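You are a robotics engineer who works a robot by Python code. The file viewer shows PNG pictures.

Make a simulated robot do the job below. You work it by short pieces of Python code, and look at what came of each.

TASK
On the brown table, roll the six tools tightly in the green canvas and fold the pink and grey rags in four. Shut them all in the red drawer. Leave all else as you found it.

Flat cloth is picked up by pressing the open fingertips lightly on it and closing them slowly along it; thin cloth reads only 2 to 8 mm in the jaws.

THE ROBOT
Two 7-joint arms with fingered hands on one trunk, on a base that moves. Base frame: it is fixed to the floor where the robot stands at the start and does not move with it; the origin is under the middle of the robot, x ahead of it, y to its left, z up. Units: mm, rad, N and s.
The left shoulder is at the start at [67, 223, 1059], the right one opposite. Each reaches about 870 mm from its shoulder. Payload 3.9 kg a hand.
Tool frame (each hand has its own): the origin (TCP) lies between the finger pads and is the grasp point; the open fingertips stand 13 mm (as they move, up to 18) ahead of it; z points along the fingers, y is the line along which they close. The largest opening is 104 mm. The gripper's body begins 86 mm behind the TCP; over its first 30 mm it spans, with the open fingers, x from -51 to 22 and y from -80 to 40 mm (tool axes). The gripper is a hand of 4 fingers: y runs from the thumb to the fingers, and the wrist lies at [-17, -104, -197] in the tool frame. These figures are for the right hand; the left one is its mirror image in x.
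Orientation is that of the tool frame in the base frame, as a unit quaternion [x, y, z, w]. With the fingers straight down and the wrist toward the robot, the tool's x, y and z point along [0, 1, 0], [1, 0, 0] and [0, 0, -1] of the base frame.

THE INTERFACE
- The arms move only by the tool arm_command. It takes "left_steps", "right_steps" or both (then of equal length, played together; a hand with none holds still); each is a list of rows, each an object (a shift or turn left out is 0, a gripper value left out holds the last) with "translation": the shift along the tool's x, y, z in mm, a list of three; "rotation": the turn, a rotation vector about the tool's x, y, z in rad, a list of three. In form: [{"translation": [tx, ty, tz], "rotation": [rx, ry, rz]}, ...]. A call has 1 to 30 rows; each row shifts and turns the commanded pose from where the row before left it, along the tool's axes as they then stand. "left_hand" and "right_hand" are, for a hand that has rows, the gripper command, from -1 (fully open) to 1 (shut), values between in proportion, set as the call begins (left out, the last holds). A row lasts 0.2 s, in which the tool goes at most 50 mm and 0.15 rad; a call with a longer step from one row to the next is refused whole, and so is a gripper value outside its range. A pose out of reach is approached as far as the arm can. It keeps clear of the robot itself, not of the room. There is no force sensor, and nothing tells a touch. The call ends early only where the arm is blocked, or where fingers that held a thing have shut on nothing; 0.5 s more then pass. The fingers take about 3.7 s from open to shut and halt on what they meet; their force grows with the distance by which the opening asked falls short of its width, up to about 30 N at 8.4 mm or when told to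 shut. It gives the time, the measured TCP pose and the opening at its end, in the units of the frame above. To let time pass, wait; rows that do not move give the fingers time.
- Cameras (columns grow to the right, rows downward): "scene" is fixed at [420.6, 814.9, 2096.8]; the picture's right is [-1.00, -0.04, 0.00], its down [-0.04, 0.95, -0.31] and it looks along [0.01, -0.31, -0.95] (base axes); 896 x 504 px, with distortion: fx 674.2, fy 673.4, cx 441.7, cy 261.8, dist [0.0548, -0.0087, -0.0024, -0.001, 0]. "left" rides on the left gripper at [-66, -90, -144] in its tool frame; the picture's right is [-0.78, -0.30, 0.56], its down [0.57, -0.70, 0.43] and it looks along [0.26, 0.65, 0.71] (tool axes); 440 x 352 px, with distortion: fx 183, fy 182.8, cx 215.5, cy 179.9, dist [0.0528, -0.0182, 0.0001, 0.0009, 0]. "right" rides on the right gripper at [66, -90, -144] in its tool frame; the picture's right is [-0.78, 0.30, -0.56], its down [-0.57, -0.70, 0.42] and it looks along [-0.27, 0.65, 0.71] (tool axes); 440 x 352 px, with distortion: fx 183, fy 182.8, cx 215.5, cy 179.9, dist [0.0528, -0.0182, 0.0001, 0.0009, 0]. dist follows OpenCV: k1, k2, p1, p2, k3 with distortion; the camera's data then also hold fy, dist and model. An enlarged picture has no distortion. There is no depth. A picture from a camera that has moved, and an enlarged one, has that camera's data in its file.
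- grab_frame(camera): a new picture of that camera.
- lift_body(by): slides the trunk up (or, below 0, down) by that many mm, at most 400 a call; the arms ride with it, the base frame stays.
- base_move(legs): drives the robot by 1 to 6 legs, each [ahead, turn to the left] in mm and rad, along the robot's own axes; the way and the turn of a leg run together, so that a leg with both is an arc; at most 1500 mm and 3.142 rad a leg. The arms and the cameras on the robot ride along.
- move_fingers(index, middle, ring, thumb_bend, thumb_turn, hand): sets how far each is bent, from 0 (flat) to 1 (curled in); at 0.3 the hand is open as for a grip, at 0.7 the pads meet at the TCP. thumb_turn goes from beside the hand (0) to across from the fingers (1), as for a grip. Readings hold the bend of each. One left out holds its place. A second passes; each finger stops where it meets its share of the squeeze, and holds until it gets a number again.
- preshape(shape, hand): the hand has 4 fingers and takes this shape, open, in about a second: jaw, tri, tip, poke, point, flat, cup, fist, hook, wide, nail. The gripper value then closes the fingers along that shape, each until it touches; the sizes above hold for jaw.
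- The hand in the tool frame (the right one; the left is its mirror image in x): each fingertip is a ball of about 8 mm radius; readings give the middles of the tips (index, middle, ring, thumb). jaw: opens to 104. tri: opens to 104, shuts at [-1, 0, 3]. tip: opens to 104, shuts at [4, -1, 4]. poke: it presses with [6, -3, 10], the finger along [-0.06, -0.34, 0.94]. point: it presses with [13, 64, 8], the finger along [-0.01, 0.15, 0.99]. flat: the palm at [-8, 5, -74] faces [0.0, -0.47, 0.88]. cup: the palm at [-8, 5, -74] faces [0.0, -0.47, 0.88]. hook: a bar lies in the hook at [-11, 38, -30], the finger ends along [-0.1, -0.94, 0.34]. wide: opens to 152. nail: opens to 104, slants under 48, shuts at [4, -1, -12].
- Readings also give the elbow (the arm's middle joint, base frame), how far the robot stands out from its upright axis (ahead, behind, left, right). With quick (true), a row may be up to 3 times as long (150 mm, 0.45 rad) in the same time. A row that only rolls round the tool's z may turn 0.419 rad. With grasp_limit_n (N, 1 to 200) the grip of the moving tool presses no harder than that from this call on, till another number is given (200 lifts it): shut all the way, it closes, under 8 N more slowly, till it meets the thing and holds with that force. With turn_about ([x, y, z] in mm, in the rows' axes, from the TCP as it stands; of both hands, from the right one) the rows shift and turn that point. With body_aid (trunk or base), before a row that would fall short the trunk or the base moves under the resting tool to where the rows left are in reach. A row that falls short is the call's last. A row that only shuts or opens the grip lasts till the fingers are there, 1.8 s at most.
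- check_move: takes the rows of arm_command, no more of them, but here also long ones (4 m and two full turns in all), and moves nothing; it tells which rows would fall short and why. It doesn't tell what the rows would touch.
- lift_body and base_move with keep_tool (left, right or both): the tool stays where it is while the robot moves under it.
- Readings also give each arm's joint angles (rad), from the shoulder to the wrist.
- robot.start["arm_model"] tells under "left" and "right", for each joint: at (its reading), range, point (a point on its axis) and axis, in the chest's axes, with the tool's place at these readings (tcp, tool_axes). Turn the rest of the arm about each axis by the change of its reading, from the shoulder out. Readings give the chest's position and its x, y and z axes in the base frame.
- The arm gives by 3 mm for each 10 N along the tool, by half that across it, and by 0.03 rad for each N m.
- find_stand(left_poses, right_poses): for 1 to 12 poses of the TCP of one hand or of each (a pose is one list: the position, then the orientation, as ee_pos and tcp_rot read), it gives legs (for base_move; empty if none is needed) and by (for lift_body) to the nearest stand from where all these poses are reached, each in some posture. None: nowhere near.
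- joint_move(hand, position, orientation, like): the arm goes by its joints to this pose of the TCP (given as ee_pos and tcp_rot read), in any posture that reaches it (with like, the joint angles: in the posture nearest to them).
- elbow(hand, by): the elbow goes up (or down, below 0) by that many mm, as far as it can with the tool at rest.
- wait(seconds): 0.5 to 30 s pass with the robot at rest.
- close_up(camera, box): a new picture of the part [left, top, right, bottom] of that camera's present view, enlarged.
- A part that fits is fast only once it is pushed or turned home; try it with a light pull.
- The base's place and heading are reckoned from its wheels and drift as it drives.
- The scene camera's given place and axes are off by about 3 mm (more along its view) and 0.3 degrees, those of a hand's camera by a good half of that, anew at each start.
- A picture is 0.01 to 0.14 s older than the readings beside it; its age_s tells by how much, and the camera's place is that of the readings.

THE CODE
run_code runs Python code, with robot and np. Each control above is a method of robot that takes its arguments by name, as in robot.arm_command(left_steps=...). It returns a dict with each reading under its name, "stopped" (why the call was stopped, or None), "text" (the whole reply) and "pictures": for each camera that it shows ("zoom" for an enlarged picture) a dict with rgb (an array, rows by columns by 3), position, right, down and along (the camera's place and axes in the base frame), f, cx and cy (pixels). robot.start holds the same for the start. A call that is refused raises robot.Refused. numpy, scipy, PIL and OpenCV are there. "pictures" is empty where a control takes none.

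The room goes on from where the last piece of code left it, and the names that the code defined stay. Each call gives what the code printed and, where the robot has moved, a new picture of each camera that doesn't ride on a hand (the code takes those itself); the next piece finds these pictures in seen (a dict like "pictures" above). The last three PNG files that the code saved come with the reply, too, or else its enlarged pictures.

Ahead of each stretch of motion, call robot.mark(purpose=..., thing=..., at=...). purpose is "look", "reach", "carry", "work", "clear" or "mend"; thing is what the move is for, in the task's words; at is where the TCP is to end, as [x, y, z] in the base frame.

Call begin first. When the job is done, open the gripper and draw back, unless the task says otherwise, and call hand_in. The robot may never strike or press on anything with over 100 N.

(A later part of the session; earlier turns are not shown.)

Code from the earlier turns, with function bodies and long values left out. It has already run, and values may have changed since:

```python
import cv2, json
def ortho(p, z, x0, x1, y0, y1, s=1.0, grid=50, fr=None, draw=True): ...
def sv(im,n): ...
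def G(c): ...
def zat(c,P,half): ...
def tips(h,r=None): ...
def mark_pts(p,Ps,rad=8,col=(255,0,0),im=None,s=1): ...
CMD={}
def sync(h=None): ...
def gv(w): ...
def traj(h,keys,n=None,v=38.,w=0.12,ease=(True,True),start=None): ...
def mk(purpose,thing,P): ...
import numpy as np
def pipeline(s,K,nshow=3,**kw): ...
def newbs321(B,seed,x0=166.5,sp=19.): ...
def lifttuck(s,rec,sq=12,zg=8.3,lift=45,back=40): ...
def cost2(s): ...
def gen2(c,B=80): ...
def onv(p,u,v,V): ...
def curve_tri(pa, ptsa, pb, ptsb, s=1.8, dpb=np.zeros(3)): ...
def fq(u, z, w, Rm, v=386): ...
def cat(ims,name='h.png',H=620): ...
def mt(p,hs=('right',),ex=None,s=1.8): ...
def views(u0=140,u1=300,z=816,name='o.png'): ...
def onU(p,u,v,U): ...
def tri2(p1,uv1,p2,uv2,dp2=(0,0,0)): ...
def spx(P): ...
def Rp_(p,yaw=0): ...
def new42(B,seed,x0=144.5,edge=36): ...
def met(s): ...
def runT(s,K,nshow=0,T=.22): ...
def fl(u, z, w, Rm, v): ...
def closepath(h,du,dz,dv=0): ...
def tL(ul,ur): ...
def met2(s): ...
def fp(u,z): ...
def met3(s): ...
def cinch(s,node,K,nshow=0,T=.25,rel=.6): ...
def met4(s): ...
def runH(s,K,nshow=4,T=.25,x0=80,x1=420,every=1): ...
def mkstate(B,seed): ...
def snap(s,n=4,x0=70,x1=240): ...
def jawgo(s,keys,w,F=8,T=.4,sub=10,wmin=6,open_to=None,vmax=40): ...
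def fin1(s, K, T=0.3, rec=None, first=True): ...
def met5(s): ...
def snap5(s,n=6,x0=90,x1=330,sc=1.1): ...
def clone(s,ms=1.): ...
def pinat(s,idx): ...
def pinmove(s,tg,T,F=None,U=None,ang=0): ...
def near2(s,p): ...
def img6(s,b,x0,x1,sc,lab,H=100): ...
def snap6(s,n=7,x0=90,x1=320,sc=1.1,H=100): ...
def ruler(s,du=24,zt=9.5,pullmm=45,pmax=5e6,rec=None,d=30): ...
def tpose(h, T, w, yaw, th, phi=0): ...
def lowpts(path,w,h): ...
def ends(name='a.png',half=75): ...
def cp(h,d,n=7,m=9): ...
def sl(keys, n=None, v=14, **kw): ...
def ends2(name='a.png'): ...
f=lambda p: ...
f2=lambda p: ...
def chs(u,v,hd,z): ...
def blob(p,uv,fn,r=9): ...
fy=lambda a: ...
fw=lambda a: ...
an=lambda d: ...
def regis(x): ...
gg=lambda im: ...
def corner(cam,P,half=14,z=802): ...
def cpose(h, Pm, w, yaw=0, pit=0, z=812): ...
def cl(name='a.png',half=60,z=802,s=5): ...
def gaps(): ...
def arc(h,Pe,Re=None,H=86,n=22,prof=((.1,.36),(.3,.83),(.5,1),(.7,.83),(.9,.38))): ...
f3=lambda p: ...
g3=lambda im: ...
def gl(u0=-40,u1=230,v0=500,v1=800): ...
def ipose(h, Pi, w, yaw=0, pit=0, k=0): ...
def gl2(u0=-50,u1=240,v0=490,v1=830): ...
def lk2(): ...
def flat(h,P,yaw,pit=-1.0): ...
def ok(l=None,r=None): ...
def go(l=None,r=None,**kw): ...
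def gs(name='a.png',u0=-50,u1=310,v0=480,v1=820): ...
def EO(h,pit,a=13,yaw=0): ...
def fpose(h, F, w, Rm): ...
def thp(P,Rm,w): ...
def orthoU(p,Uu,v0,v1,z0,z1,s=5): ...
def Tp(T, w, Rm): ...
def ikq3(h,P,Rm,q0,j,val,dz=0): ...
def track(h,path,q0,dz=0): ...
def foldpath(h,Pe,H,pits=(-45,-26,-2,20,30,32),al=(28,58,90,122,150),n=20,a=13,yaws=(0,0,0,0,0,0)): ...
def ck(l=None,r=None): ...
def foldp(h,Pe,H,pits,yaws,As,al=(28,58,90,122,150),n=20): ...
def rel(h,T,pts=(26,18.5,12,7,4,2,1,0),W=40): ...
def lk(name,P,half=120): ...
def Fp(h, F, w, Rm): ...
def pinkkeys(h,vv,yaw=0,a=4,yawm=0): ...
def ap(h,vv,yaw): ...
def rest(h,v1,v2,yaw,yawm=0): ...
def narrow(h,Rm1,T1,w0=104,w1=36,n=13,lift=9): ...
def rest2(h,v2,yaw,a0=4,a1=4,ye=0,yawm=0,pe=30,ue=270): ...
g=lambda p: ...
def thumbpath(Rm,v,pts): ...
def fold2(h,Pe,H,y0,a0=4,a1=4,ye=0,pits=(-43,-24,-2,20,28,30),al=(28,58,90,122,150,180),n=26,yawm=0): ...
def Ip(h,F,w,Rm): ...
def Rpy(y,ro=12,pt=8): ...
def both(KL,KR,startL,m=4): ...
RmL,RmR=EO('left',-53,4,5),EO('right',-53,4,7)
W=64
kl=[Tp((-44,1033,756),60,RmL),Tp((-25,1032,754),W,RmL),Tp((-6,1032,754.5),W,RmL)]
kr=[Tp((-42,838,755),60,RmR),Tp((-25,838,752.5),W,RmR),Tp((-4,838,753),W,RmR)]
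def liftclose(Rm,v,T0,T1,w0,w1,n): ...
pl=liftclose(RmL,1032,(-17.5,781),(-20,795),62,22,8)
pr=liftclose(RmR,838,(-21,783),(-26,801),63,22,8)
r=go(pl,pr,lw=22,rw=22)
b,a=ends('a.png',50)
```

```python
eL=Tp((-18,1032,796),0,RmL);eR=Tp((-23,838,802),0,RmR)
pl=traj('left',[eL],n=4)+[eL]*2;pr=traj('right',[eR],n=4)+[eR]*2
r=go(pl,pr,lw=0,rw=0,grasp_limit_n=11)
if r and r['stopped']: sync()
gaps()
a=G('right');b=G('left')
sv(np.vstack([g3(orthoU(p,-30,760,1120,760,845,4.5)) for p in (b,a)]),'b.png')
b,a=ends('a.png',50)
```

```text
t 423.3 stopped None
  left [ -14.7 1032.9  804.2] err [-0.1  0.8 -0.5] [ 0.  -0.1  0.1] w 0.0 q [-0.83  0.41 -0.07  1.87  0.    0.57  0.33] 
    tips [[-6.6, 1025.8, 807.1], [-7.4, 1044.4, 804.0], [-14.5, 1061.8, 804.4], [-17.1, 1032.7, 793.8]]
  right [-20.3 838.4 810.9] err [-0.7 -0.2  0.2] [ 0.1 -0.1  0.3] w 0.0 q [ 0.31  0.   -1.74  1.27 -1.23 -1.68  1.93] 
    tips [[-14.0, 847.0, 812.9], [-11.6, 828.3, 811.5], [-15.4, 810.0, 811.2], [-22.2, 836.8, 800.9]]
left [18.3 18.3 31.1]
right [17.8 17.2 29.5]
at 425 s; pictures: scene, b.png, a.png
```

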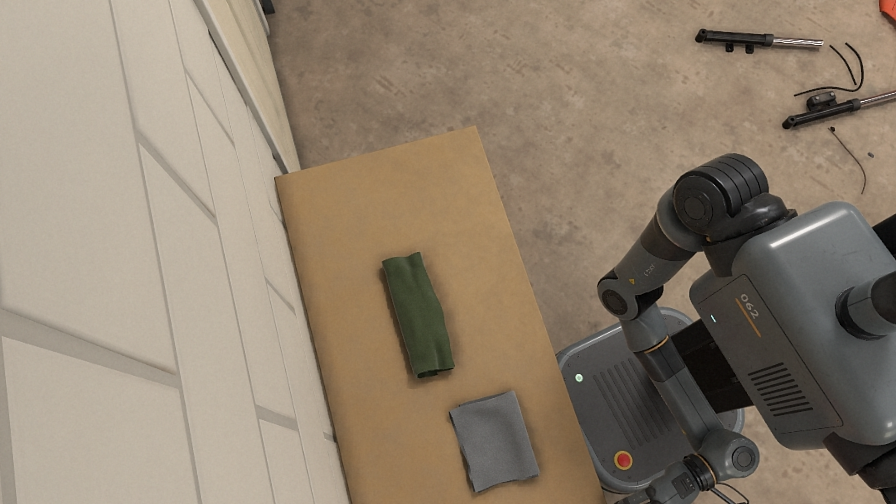

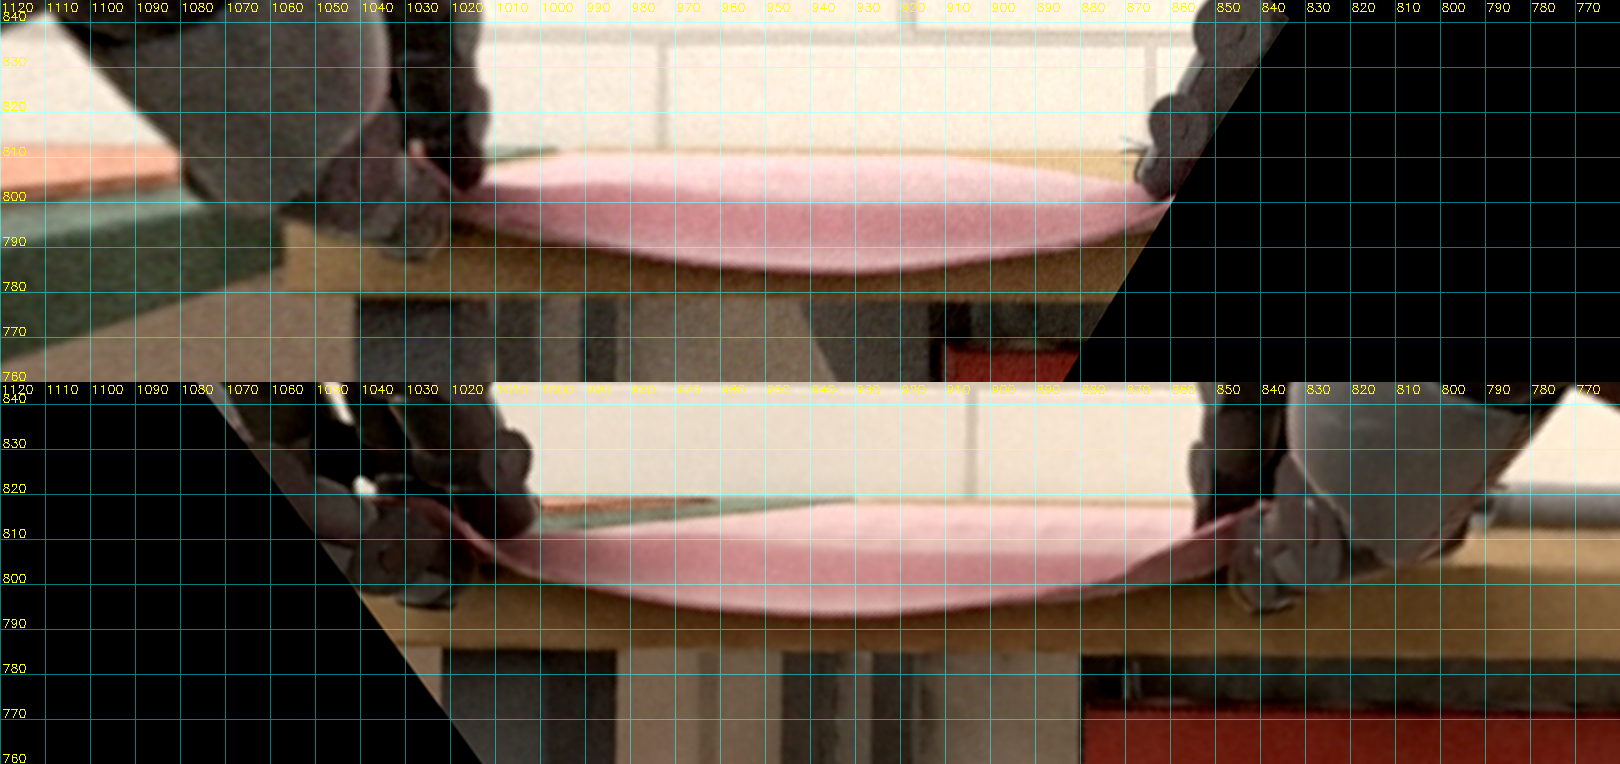

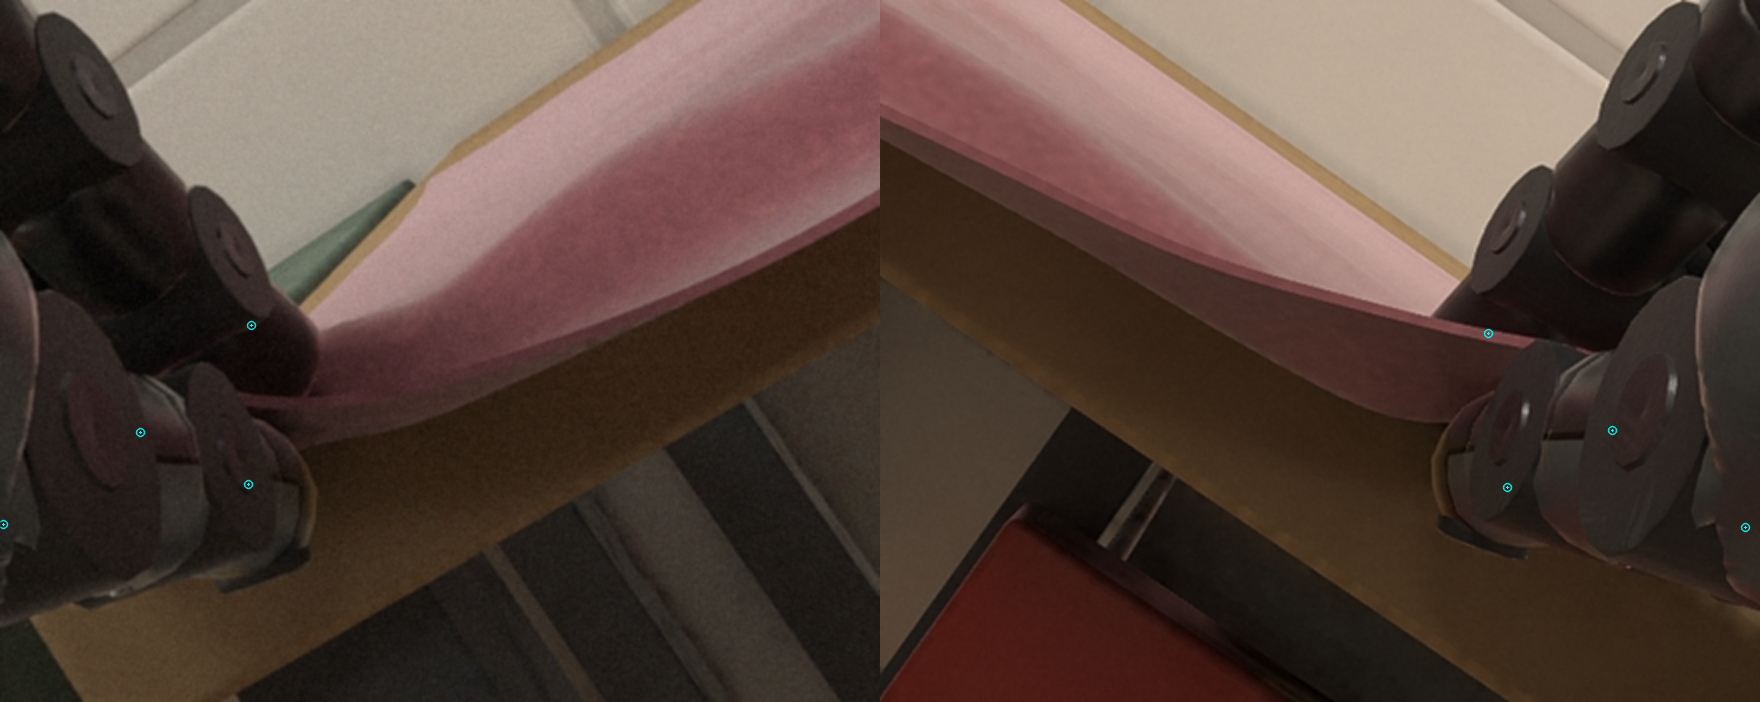

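```python
def fold3(h,Pe,H,y0,a0=4,a1=4,ye=0,prof=((.07,.3,-41),(.27,.8,-14),(.5,1,8),(.74,.84,24),(1,0,30)),n=22,yawm=0,dv=0):
    Ps=CMD[h][0];Pe=np.array(Pe,float);ks=[]
    for (t,k,pt),ym in zip(prof,(.4,1,.7,.25,0,0)):
        P=Ps+(Pe-Ps)*t;P[2]=Ps[2]+(Pe[2]-Ps[2])*t**4+H*k;P[1]+=dv*min(1,k*2)
        ks.append((P,EO(h,pt,a0+(a1-a0)*t,y0+(ye-y0)*t+ym*yawm)))
    return traj(h,ks,n=n,v=24)
pl=fold3('left',(258,1033,842),116,5,dv=-2);pr=fold3('right',(244,839,846),114,7,a1=8,dv=2)
for (P,Rm),(Q,Qm) in zip(pl,pr): print(P.round(0),Q.round(0))
print(ck(pl,pr))
mk('work','pink rag',pr[-1][0])
r=go(pl,pr)
gaps()
a=G('right');b=G('left')
sv(np.hstack([g3(ortho(b,801,80,340,760,1120,2.4,grid=20)),g3(ortho(a,802,80,340,760,1120,2.4,grid=20))]),'b.png')
cat([f(b),f(a)],'a.png',H=700)
```

```text
[ -11. 1032.  812.] [-16. 839. 818.]
[  -4. 1031.  826.] [ -9. 839. 831.]
[   5. 1031.  840.] [ -1. 840. 846.]
[  15. 1031.  854.] [  9. 840. 859.]
[  25. 1031.  867.] [ 18. 840. 871.]
[  36. 1030.  879.] [ 29. 841. 883.]
[  47. 1030.  889.] [ 40. 841. 893.]
[  60. 1030.  898.] [ 52. 841. 902.]
[  73. 1030.  906.] [ 64. 841. 910.]
[  88. 1030.  914.] [ 78. 841. 918.]
[ 104. 1030.  920.] [ 93. 841. 924.]
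[ 121. 1031.  923.] [110. 841. 927.]
[ 140. 1031.  922.] [128. 841. 926.]
[ 158. 1031.  920.] [146. 841. 924.]
[ 177. 1031.  916.] [164. 841. 920.]
[ 195. 1031.  911.] [182. 841. 915.]
[ 211. 1031.  901.] [198. 841. 905.]
[ 225. 1031.  889.] [212. 840. 893.]
[ 238. 1032.  875.] [224. 840. 879.]
[ 248. 1032.  859.] [235. 840. 863.]
[ 255. 1033.  848.] [241. 839. 852.]
[ 258. 1033.  842.] [244. 839. 846.]
OK
t 429.4 stopped None
  left [ 257.6 1033.2  841.4] err [-0.4  0.2 -0.6] [-0.1 -0.1  0.1] w 0.0 q [ 0.87  0.83 -0.83  1.15  1.22 -1.34  0.22] 
    tips [[258.1, 1025.7, 836.8], [258.4, 1043.9, 833.1], [258.1, 1062.0, 838.6], [248.0, 1035.3, 839.6]]
  right [243.7 839.7 846. ] err [-0.3  0.7  0. ] [0.2 0.1 0.2] w 0.0 q [ 1.04  0.03 -0.92  1.    0.8  -1.41  1.14] 
    tips [[247.2, 847.7, 839.3], [246.5, 829.6, 837.4], [244.3, 811.1, 842.7], [237.5, 839.0, 845.6]]
left [14.1 15.  28.5]
right [14.5 15.4 28.9]
at 429 s; pictures: scene, b.png, a.png
```

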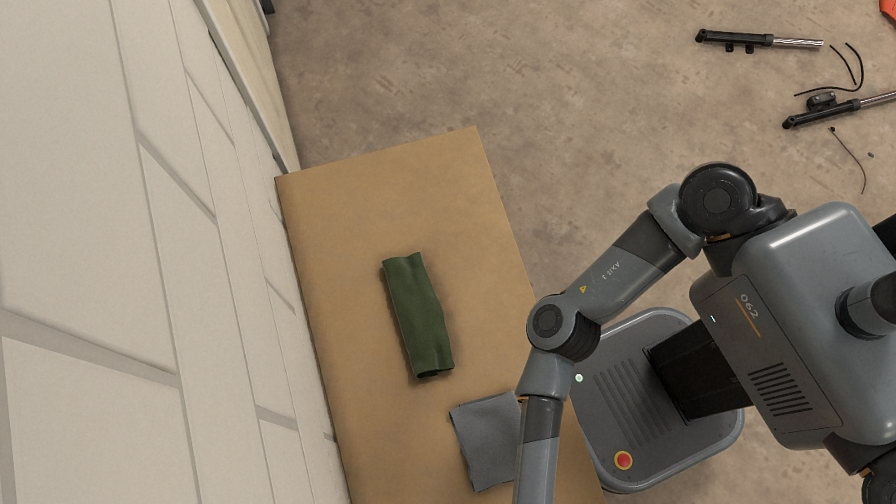

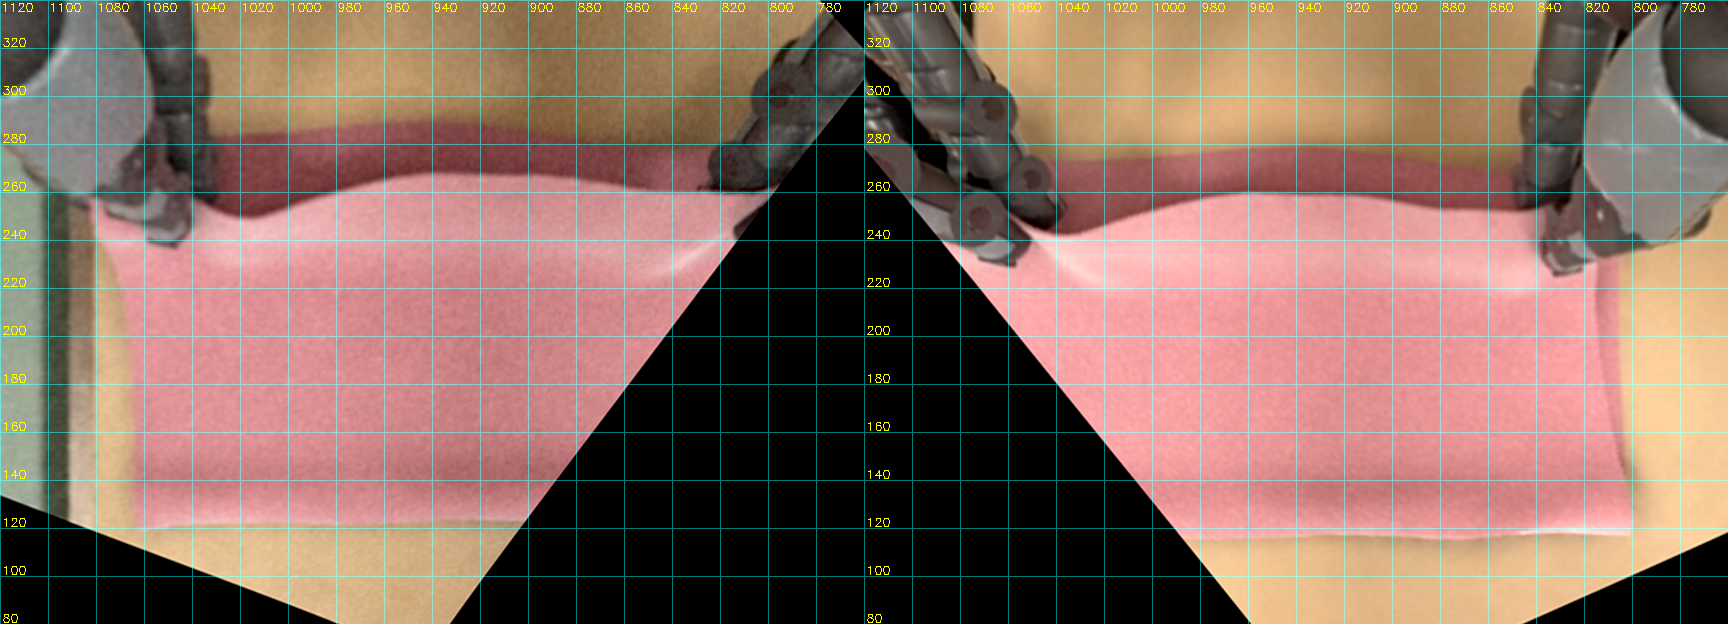

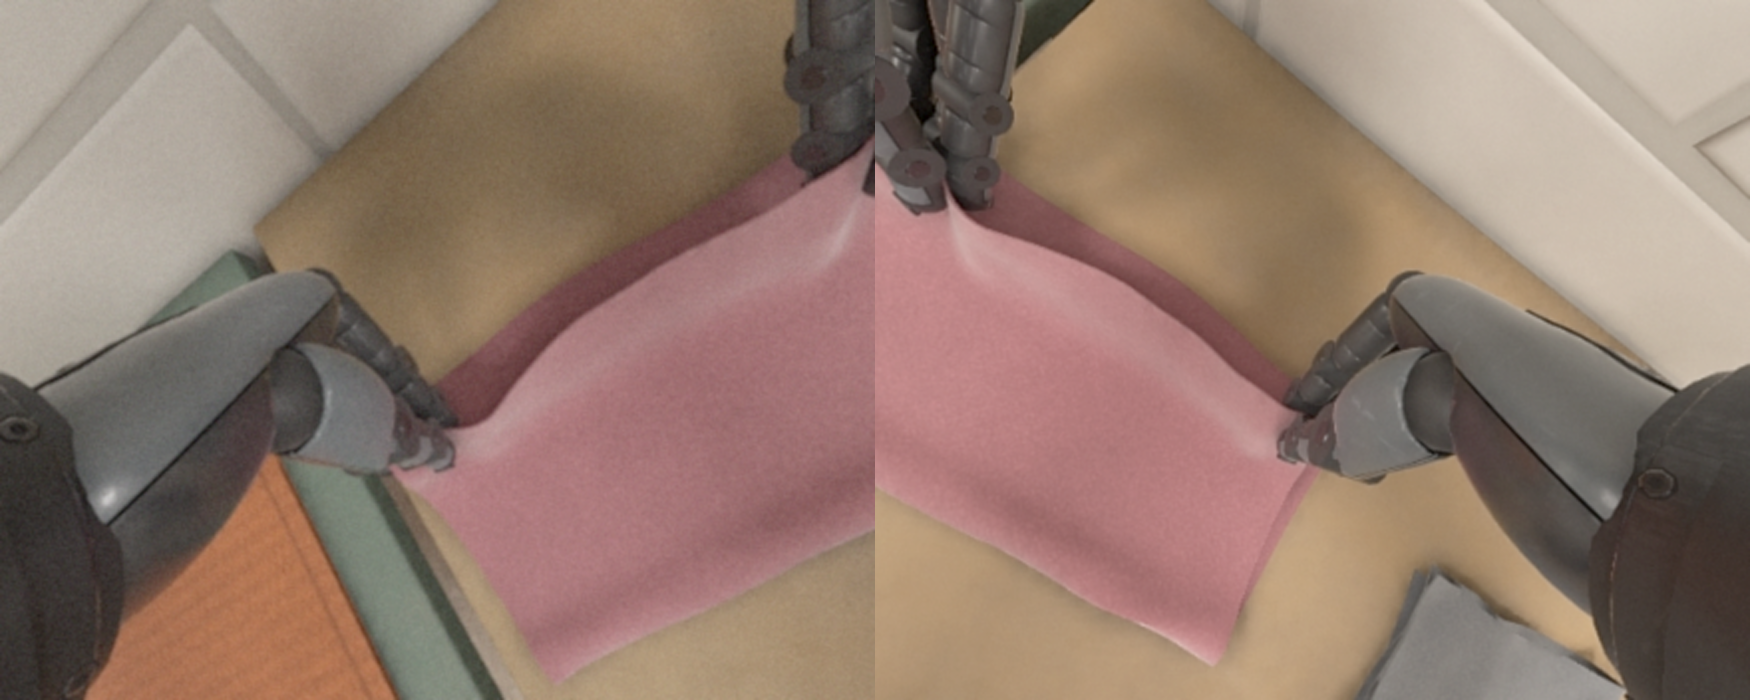

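```python
pl=traj('left',[(np.array([267,1031,822.]),None)],n=4);pr=traj('right',[(np.array([253,837,826.]),None)],n=4)
r=go(pl,pr)
TL,TR=tips('left')[3],tips('right')[3]
def rel(h,T,a,pts=(24,16.5,10.5,6,3,1,0,0),W=40,yw=0,dz=0):
    ks=[];n=len(pts)
    for i,pt in enumerate(pts):
        t=(i+1)/n;w=min(W,5.6*(i+1))
        Rm=EO(h,pt,a,yw*t)
        ks.append((T+[2*t,0,dz*t+2*min(1,3*t)]-Rm@np.array([0,-w/2-6-3*t,2.5]),Rm))
    return ks
pl,pr=rel('left',TL,4),rel('right',TR,8,yw=4)
for (P,Rm),(Q,Qm),i in zip(pl,pr,range(9)):
    w=min(40,5.6*(i+1));print(P+Rm@[11,w/2+8,4],Q+Qm@[-11,w/2+8,4],Q+Qm@[-32,w/2+8,0])
r=go(pl,pr,lw=40,rw=40)
if r and r['stopped']: sync()
a=G('right');b=G('left')
sv(np.hstack([g3(ortho(b,803,80,340,760,1120,2.4,grid=20)),g3(ortho(a,804,80,340,760,1120,2.4,grid=20))]),'b.png')
cat([f(b),f(a)],'a.png',H=700)
```

```text
t 432.8 stopped None
  left [ 266.8 1031.8  821.5] err [-0.2  0.8 -0.5] [-0.1 -0.1  0.1] w 0.0 q [ 0.89  0.76 -0.86  1.03  1.21 -1.3   0.18] 
    tips [[267.2, 1024.4, 816.9], [267.6, 1042.6, 813.2], [267.3, 1060.6, 818.7], [257.2, 1033.9, 819.7]]
  right [252.6 837.3 825.1] err [-0.4  0.3 -0.9] [0.2 0.1 0.2] w 0.0 q [ 1.05  0.   -0.93  0.89  0.81 -1.35  1.1 ] 
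    tips [[256.1, 845.2, 818.4], [255.4, 827.1, 816.5], [253.2, 808.7, 821.8], [246.4, 836.6, 824.7]]
[ 275.23 1044.05  810.23] [264.53 827.51 814.53] [266.75 806.26 815.25]
[ 282.39 1043.83  811.69] [271.84 828.23 816.03] [274.13 806.99 817.02]
[ 289.37 1043.61  813.74] [278.93 829.06 818.12] [281.3  807.85 819.3 ]
[ 296.09 1043.39  815.61] [285.73 830.01 820.03] [288.19 808.81 821.35]
[ 302.57 1043.17  817.29] [292.26 831.06 821.75] [294.83 809.88 823.16]
[ 308.92 1042.95  818.73] [298.63 832.2  823.22] [301.33 811.05 824.69]
[ 315.18 1042.73  819.62] [304.89 833.46 824.13] [307.75 812.32 825.62]
[ 316.61 1042.68  819.62] [306.32 834.12 824.13] [309.37 813.01 825.63]
t 434.7 stopped None
  left [ 287.7 1033.8  823.6] err [-0.5  0.8 -0.6] [0.3 0.2 0. ] w 39.6 q [ 0.55  0.95 -0.72  1.48  0.92 -0.8   0.38] 
    tips [[315.6, 1023.4, 819.9], [316.2, 1043.6, 818.6], [316.1, 1064.2, 821.4], [258.7, 1034.2, 820.4]]
  right [276.5 841.3 829.4] err [-0.5  0.9  0.1] [-0.3  0.2 -0.2] w 39.3 q [ 0.91  0.14 -1.16  1.23  0.29 -1.17  1.38] 
    tips [[302.7, 854.3, 826.3], [305.9, 835.0, 824.7], [308.6, 813.1, 826.2], [247.7, 838.1, 826.6]]
at 435 s; pictures: scene, b.png, a.png
```

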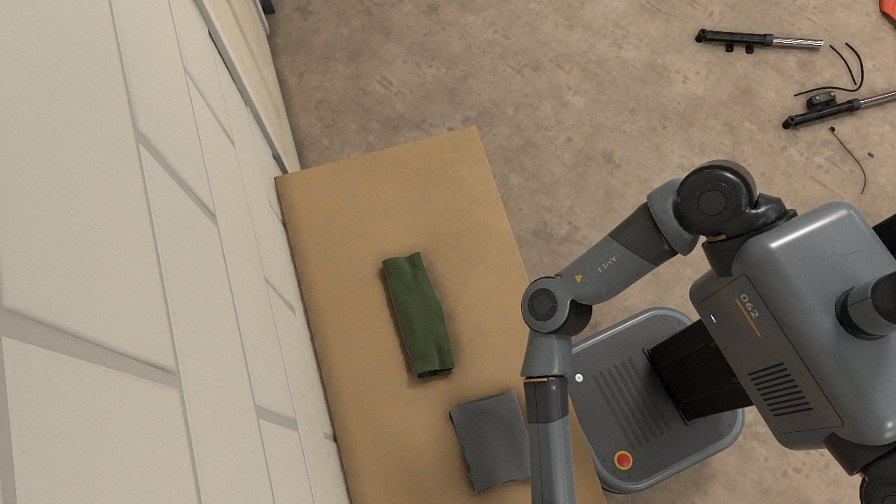

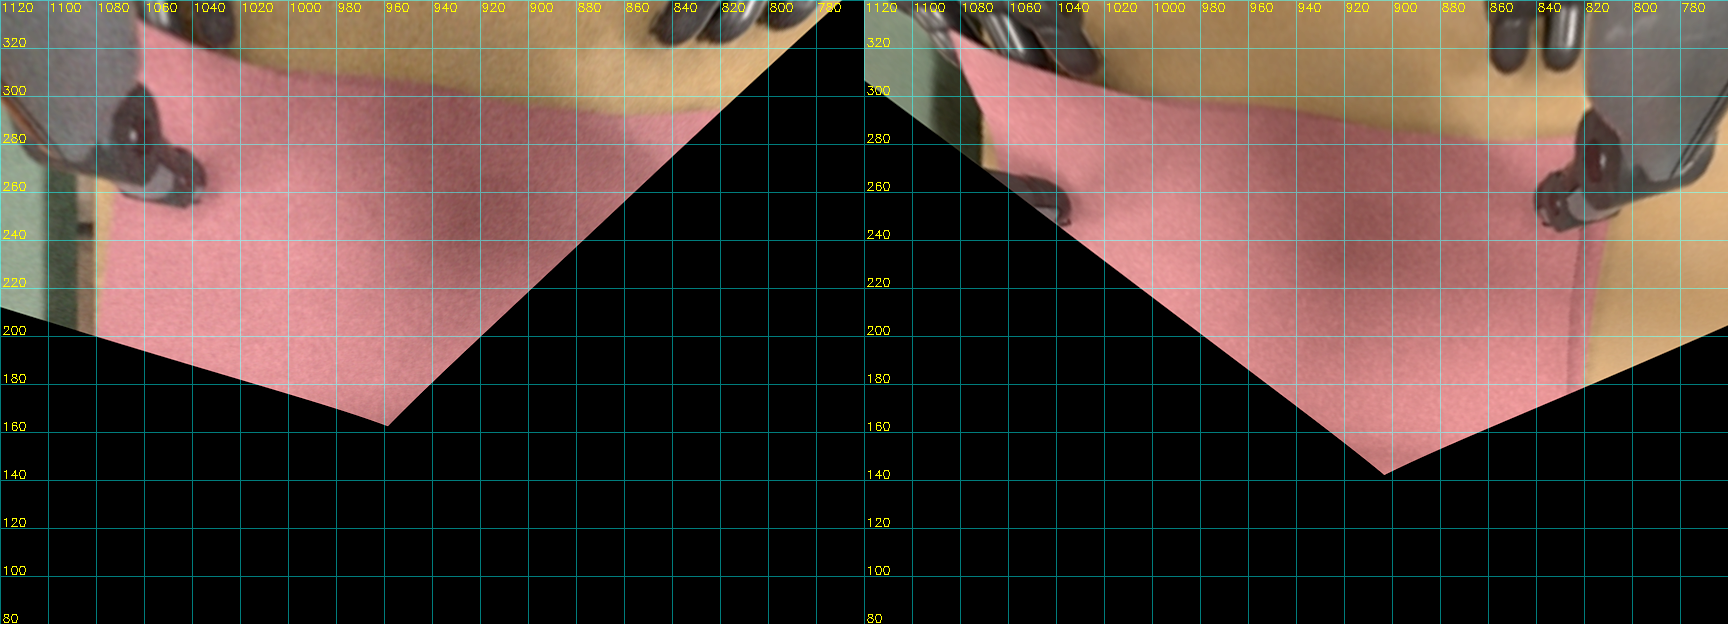

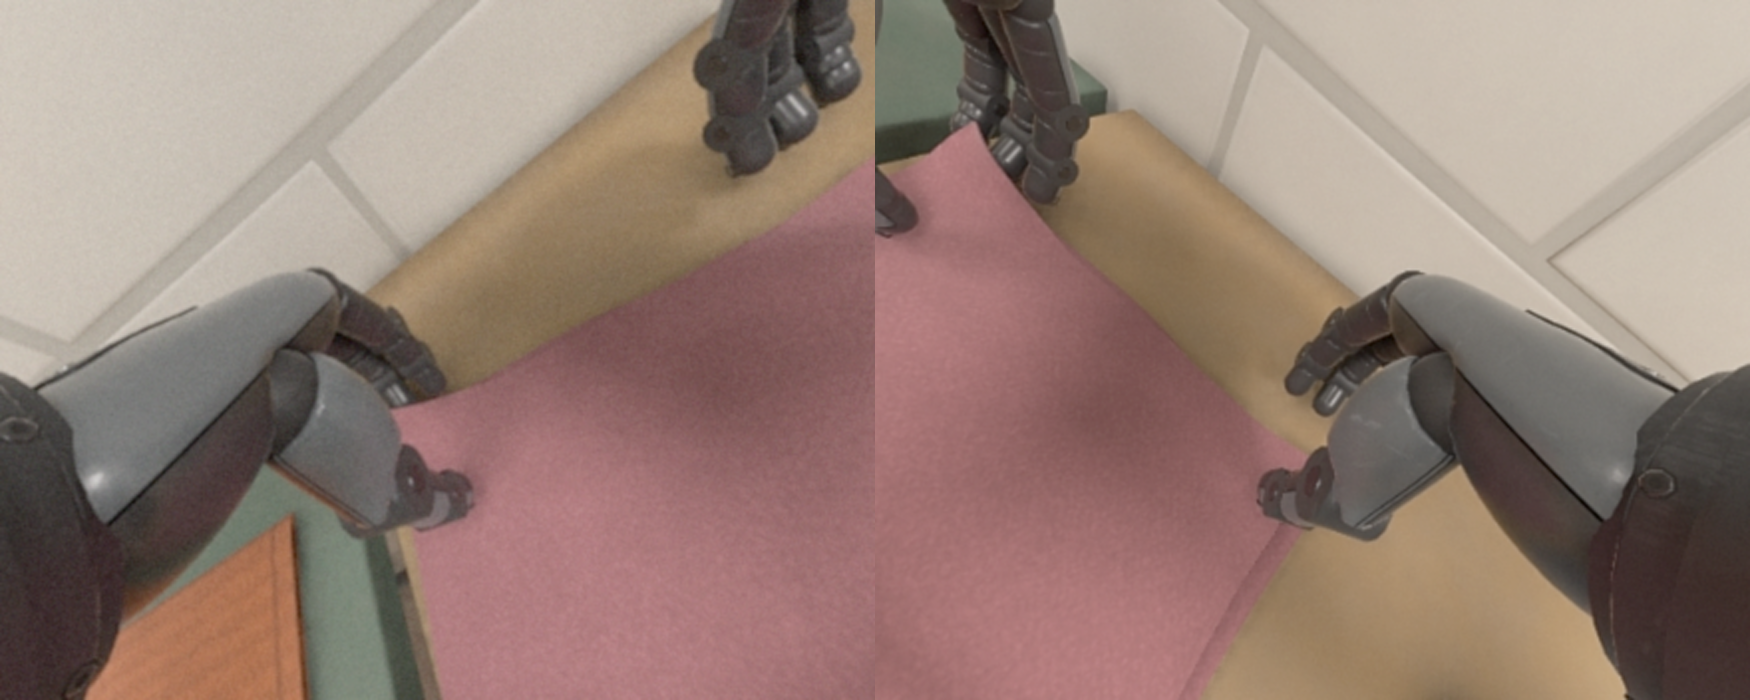

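```python
a=zat('right',tips('left')[1],45);b=zat('left',tips('left')[1],45)
sv(np.hstack([mark_pts(p,tips('left'),0.5,s=2,col=(0,255,255),im=cv2.resize(g(p),None,fx=2,fy=2,interpolation=cv2.INTER_CUBIC)) for p in (b,a)]),'a.png')
```

```text
at 435 s; pictures: a.png
```

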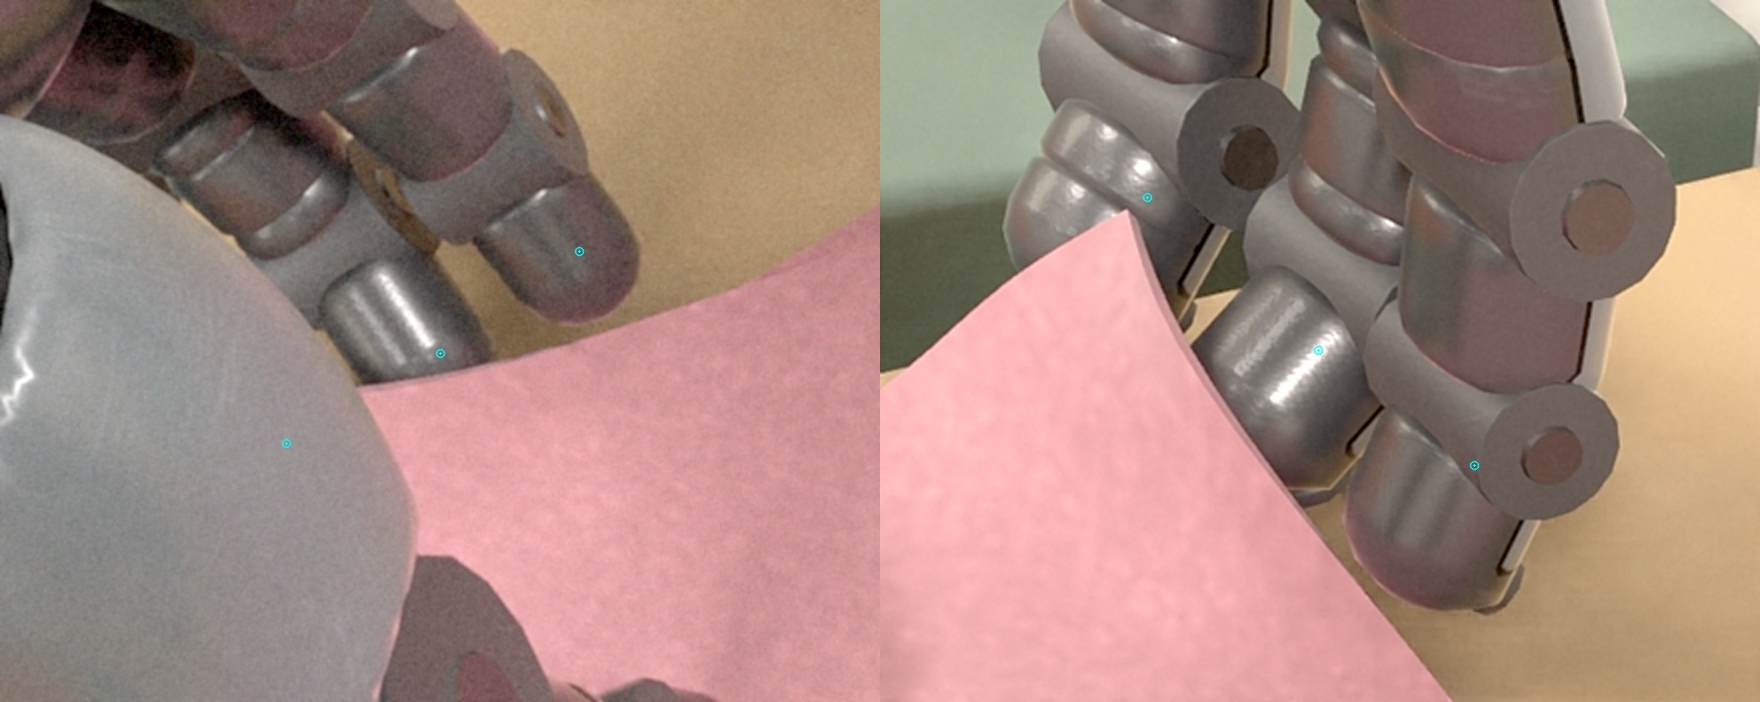

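```python
T=tips('left')[3]
ks=[]
for i,(pt,dz) in enumerate(((-2.5,-4),(-5,-8),(-7,-10.5),(-8,-10.5),(-8,-10.5))):
    w=min(60,40+5.6*(i+1));ks.append(Tp(T+[0,0,dz],w,EO('left',pt,4,0)))
mk('clear','pink rag',ks[-1][0])
r=go(ks,None,lw=60)
a=G('right');b=G('left')
cat([f(b),f(a)],'a.png',H=700)
```

```text
t 436.2 stopped None
  left [ 296.8 1033.5  819.8] err [-0.2  0.7  1.9] [ 0.   0.2 -0.2] w 58.1 q [ 0.48  0.95 -0.71  1.5   0.8  -0.62  0.44] 
    tips [[333.2, 1022.1, 820.8], [335.7, 1043.0, 821.1], [334.7, 1065.1, 823.7], [258.5, 1034.7, 812.5]]
at 436 s; pictures: scene, a.png
```

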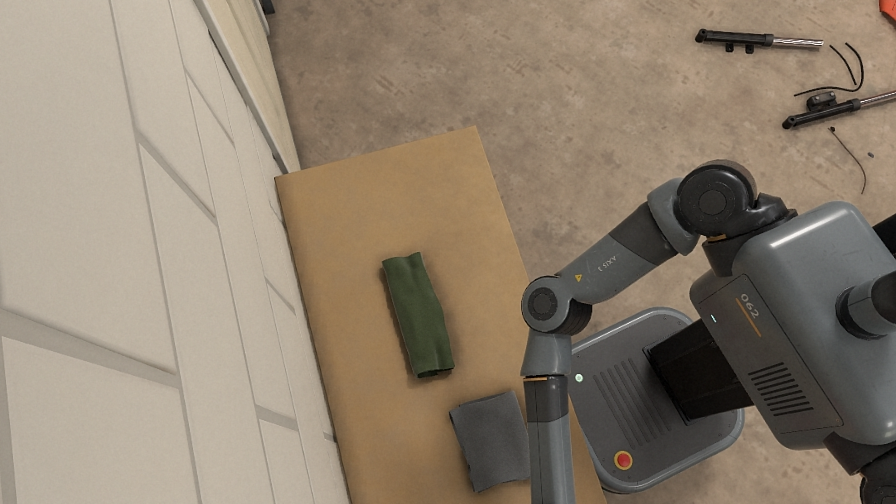

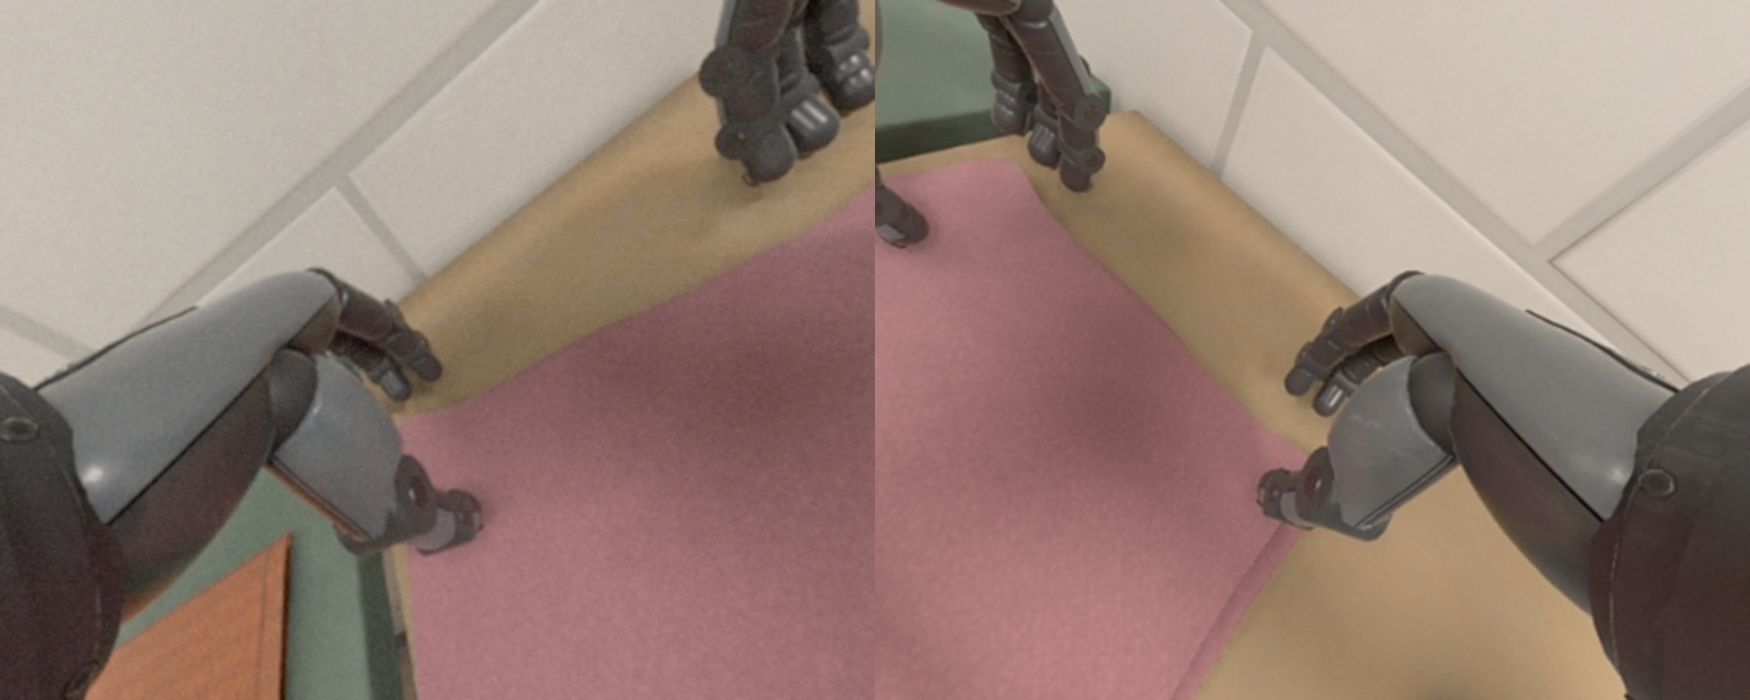

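```python
def turnkeys(h,c0_,y0,y1,c1=(165,880),c2=(97,850),z=815):
    return [flat(h,(c0_[0],c0_[1],z),y0),flat(h,((c0_[0]+c1[0])/2,(c0_[1]+c1[1])/2-8,z),(y0+y1)/2),flat(h,(c1[0],c1[1],z),y1),flat(h,(c2[0],c2[1],z),y1)]
def pinch2(h,vv,yawm=0):
    return [Tp((-50,vv,800),56,EO(h,-45)),Tp((-14,vv,765),56,EO(h,-50)),Tp((-16,vv,800),0,EO(h,-50))]+[(np.array([u,vv,z]),EO(h,pt,13,ym*yawm)) for u,z,pt,ym in ((5,845,-41,.4),(45,880,-14,1),(90,895,8,.7),(140,880,24,.25),(190,825,30,0))]
Pr,Rr_=CMD['right'];Pl,Rl_=CMD['left']
kr=[(Pr+[0,0,30],Rr_),flat('right',(230,900,865),45),flat('right',(210,945,845),82)]+turnkeys('right',(210,945),82,0)+[flat('right',(70,830,860),5,-10)]+pinch2('right',790)
kl=[(Pl+[0,0,35],Rl_),(np.array([150,1045,895.]),EO('left',-15,4,0)),(np.array([20,1035,895.]),EO('left',-32,4,0))]
kl+= [kl[-1]]*5+pinch2('left',910)
print(ck(kl,kr))
kl=[(Pl+[0,0,30],Rl_),flat('left',(250,990,865),-50),flat('left',(215,950,845),-98)]+turnkeys('left',(215,950),-98,0)+[flat('left',(70,880,860),-5,-10)]+pinch2('left',910)
kr=[(Pr+[0,0,35],Rr_),(np.array([150,750,895.]),EO('right',-15,4,5)),(np.array([20,660,890.]),EO('right',-32,8,0))]
kr+= [kr[-1]]*5+pinch2('right',790)
print(ck(kl,kr))
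```

```text
OK
right hand(row 3: the arm would meet the robot's body; short by 7.0 mm and 0.017 rad; another posture of
at 436 s; pictures: scene
```

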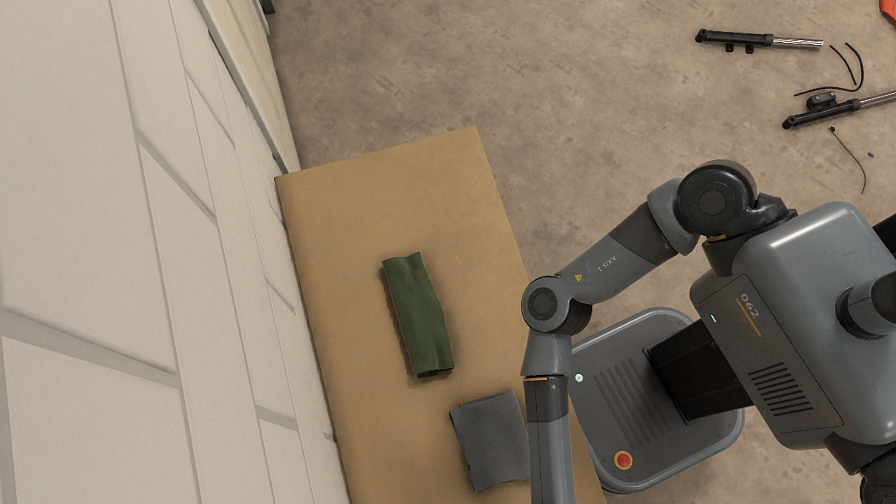

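```python
kr=[(Pr+[-3,3,24],Rr_),flat('right',(232,895,862),42),flat('right',(212,940,842),82)]
kl=[(Pl+[-2,0,30],Rl_),(np.array([170,1045,890.]),EO('left',-17,4,0)),(np.array([25,1035,895.]),EO('left',-32,4,0))]
pr=traj('right',kr,w=0.135);pl=traj('left',kl,n=len(pr)-3);pl+= [pl[-1]]*3
print(len(pr),ck(pl,pr))
mk('reach','pink rag',pr[-1][0])
r=go(pl[:1],pr[:1],quiet=True) if False else True
r=go(pl,pr,lw=56,rw=96)
a=G('right');b=G('left')
ims=[g3(ortho(b,801,60,380,760,1120,2.4,grid=20)),g3(ortho(a,805,60,380,760,1120,2.4,grid=20))]
for im in ims:
    for t in tips('right'): cv2.circle(im,(int((1120-t[1])*2.4),int((380-t[0])*2.4)),16,(255,0,0),1)
sv(np.hstack(ims),'b.png')
cat([f(b),f(a)],'a.png',H=700)
```

```text
12 OK
t 439.1 stopped None
  left [  24.6 1035.1  895.2] err [-0.4  0.1  0.2] [-0.2  0.1 -0. ] w 56.8 q [-0.91  0.9   0.08  2.3   0.18 -0.06  0.6 ] 
    tips [[56.7, 1023.6, 911.7], [58.7, 1044.5, 911.0], [57.6, 1067.4, 913.7], [-3.6, 1035.8, 873.1]]
  right [211.2 940.3 842. ] err [-0.8  0.3  0. ] [ 0.   0.1 -0. ] w 93.7 q [ 1.18  0.01 -1.16  0.93  1.32 -0.83 -0.26] 
    tips [[207.4, 992.4, 838.2], [229.9, 993.8, 838.3], [252.9, 990.5, 838.8], [203.2, 883.6, 839.4]]
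at 439 s; pictures: scene, b.png, a.png
```

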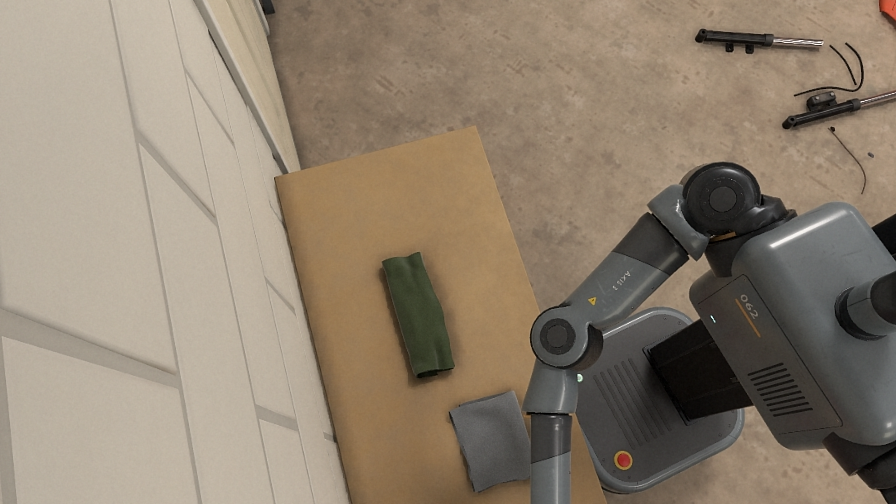

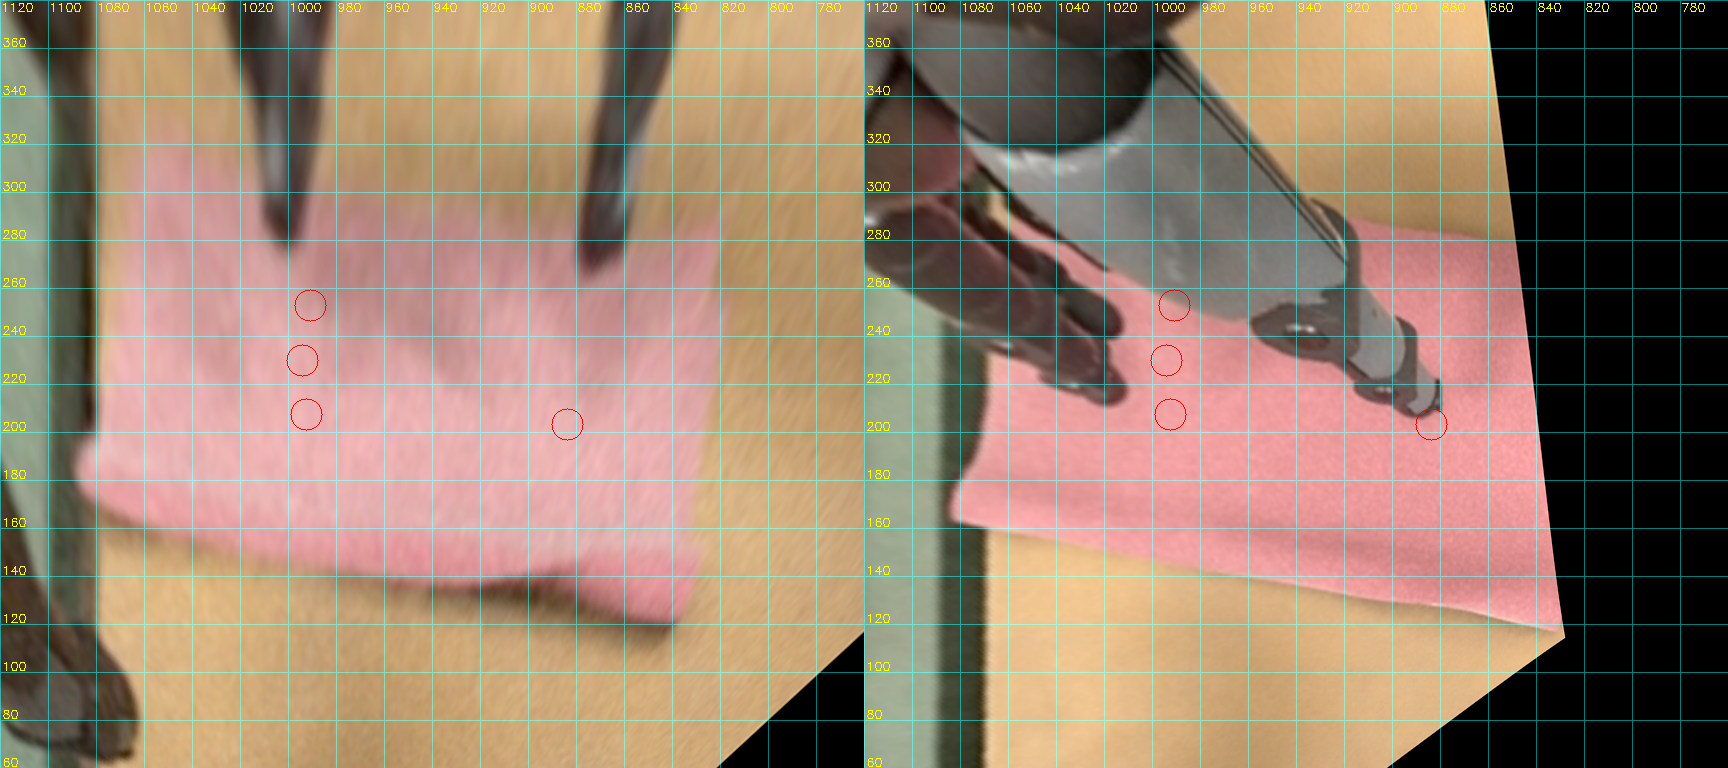

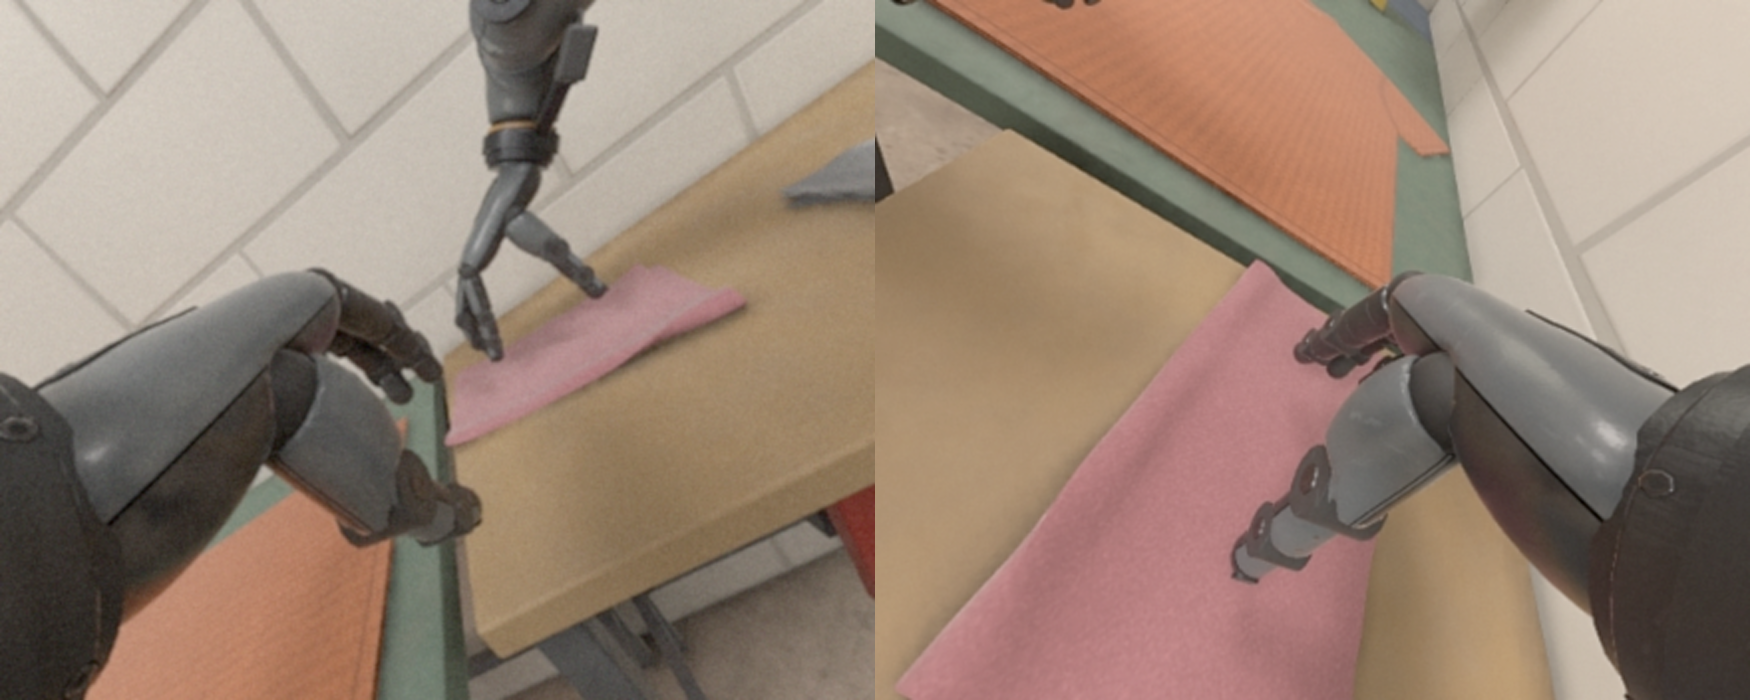

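```python
pr=traj('right',[flat('right',(213,942,814),82,-1.5)],n=4)
r=go(None,pr)
b=zat('left',(215,940,810),70);sv(mark_pts(b,tips('right'),0.5,s=2,col=(0,255,255),im=cv2.resize(g(b),None,fx=2,fy=2,interpolation=cv2.INTER_CUBIC)),'a.png')
```

```text
t 440.3 stopped None
  right [211.3 942.8 813.8] err [-1.7  0.8 -0.2] [-0.1  0.1  0.4] w 93.7 q [ 1.2  -0.04 -1.25  0.81  1.44 -0.74 -0.34] 
    tips [[207.1, 994.9, 810.3], [229.5, 996.4, 810.4], [252.5, 993.2, 811.0], [203.7, 886.0, 810.8]]
at 440 s; pictures: scene, a.png
```

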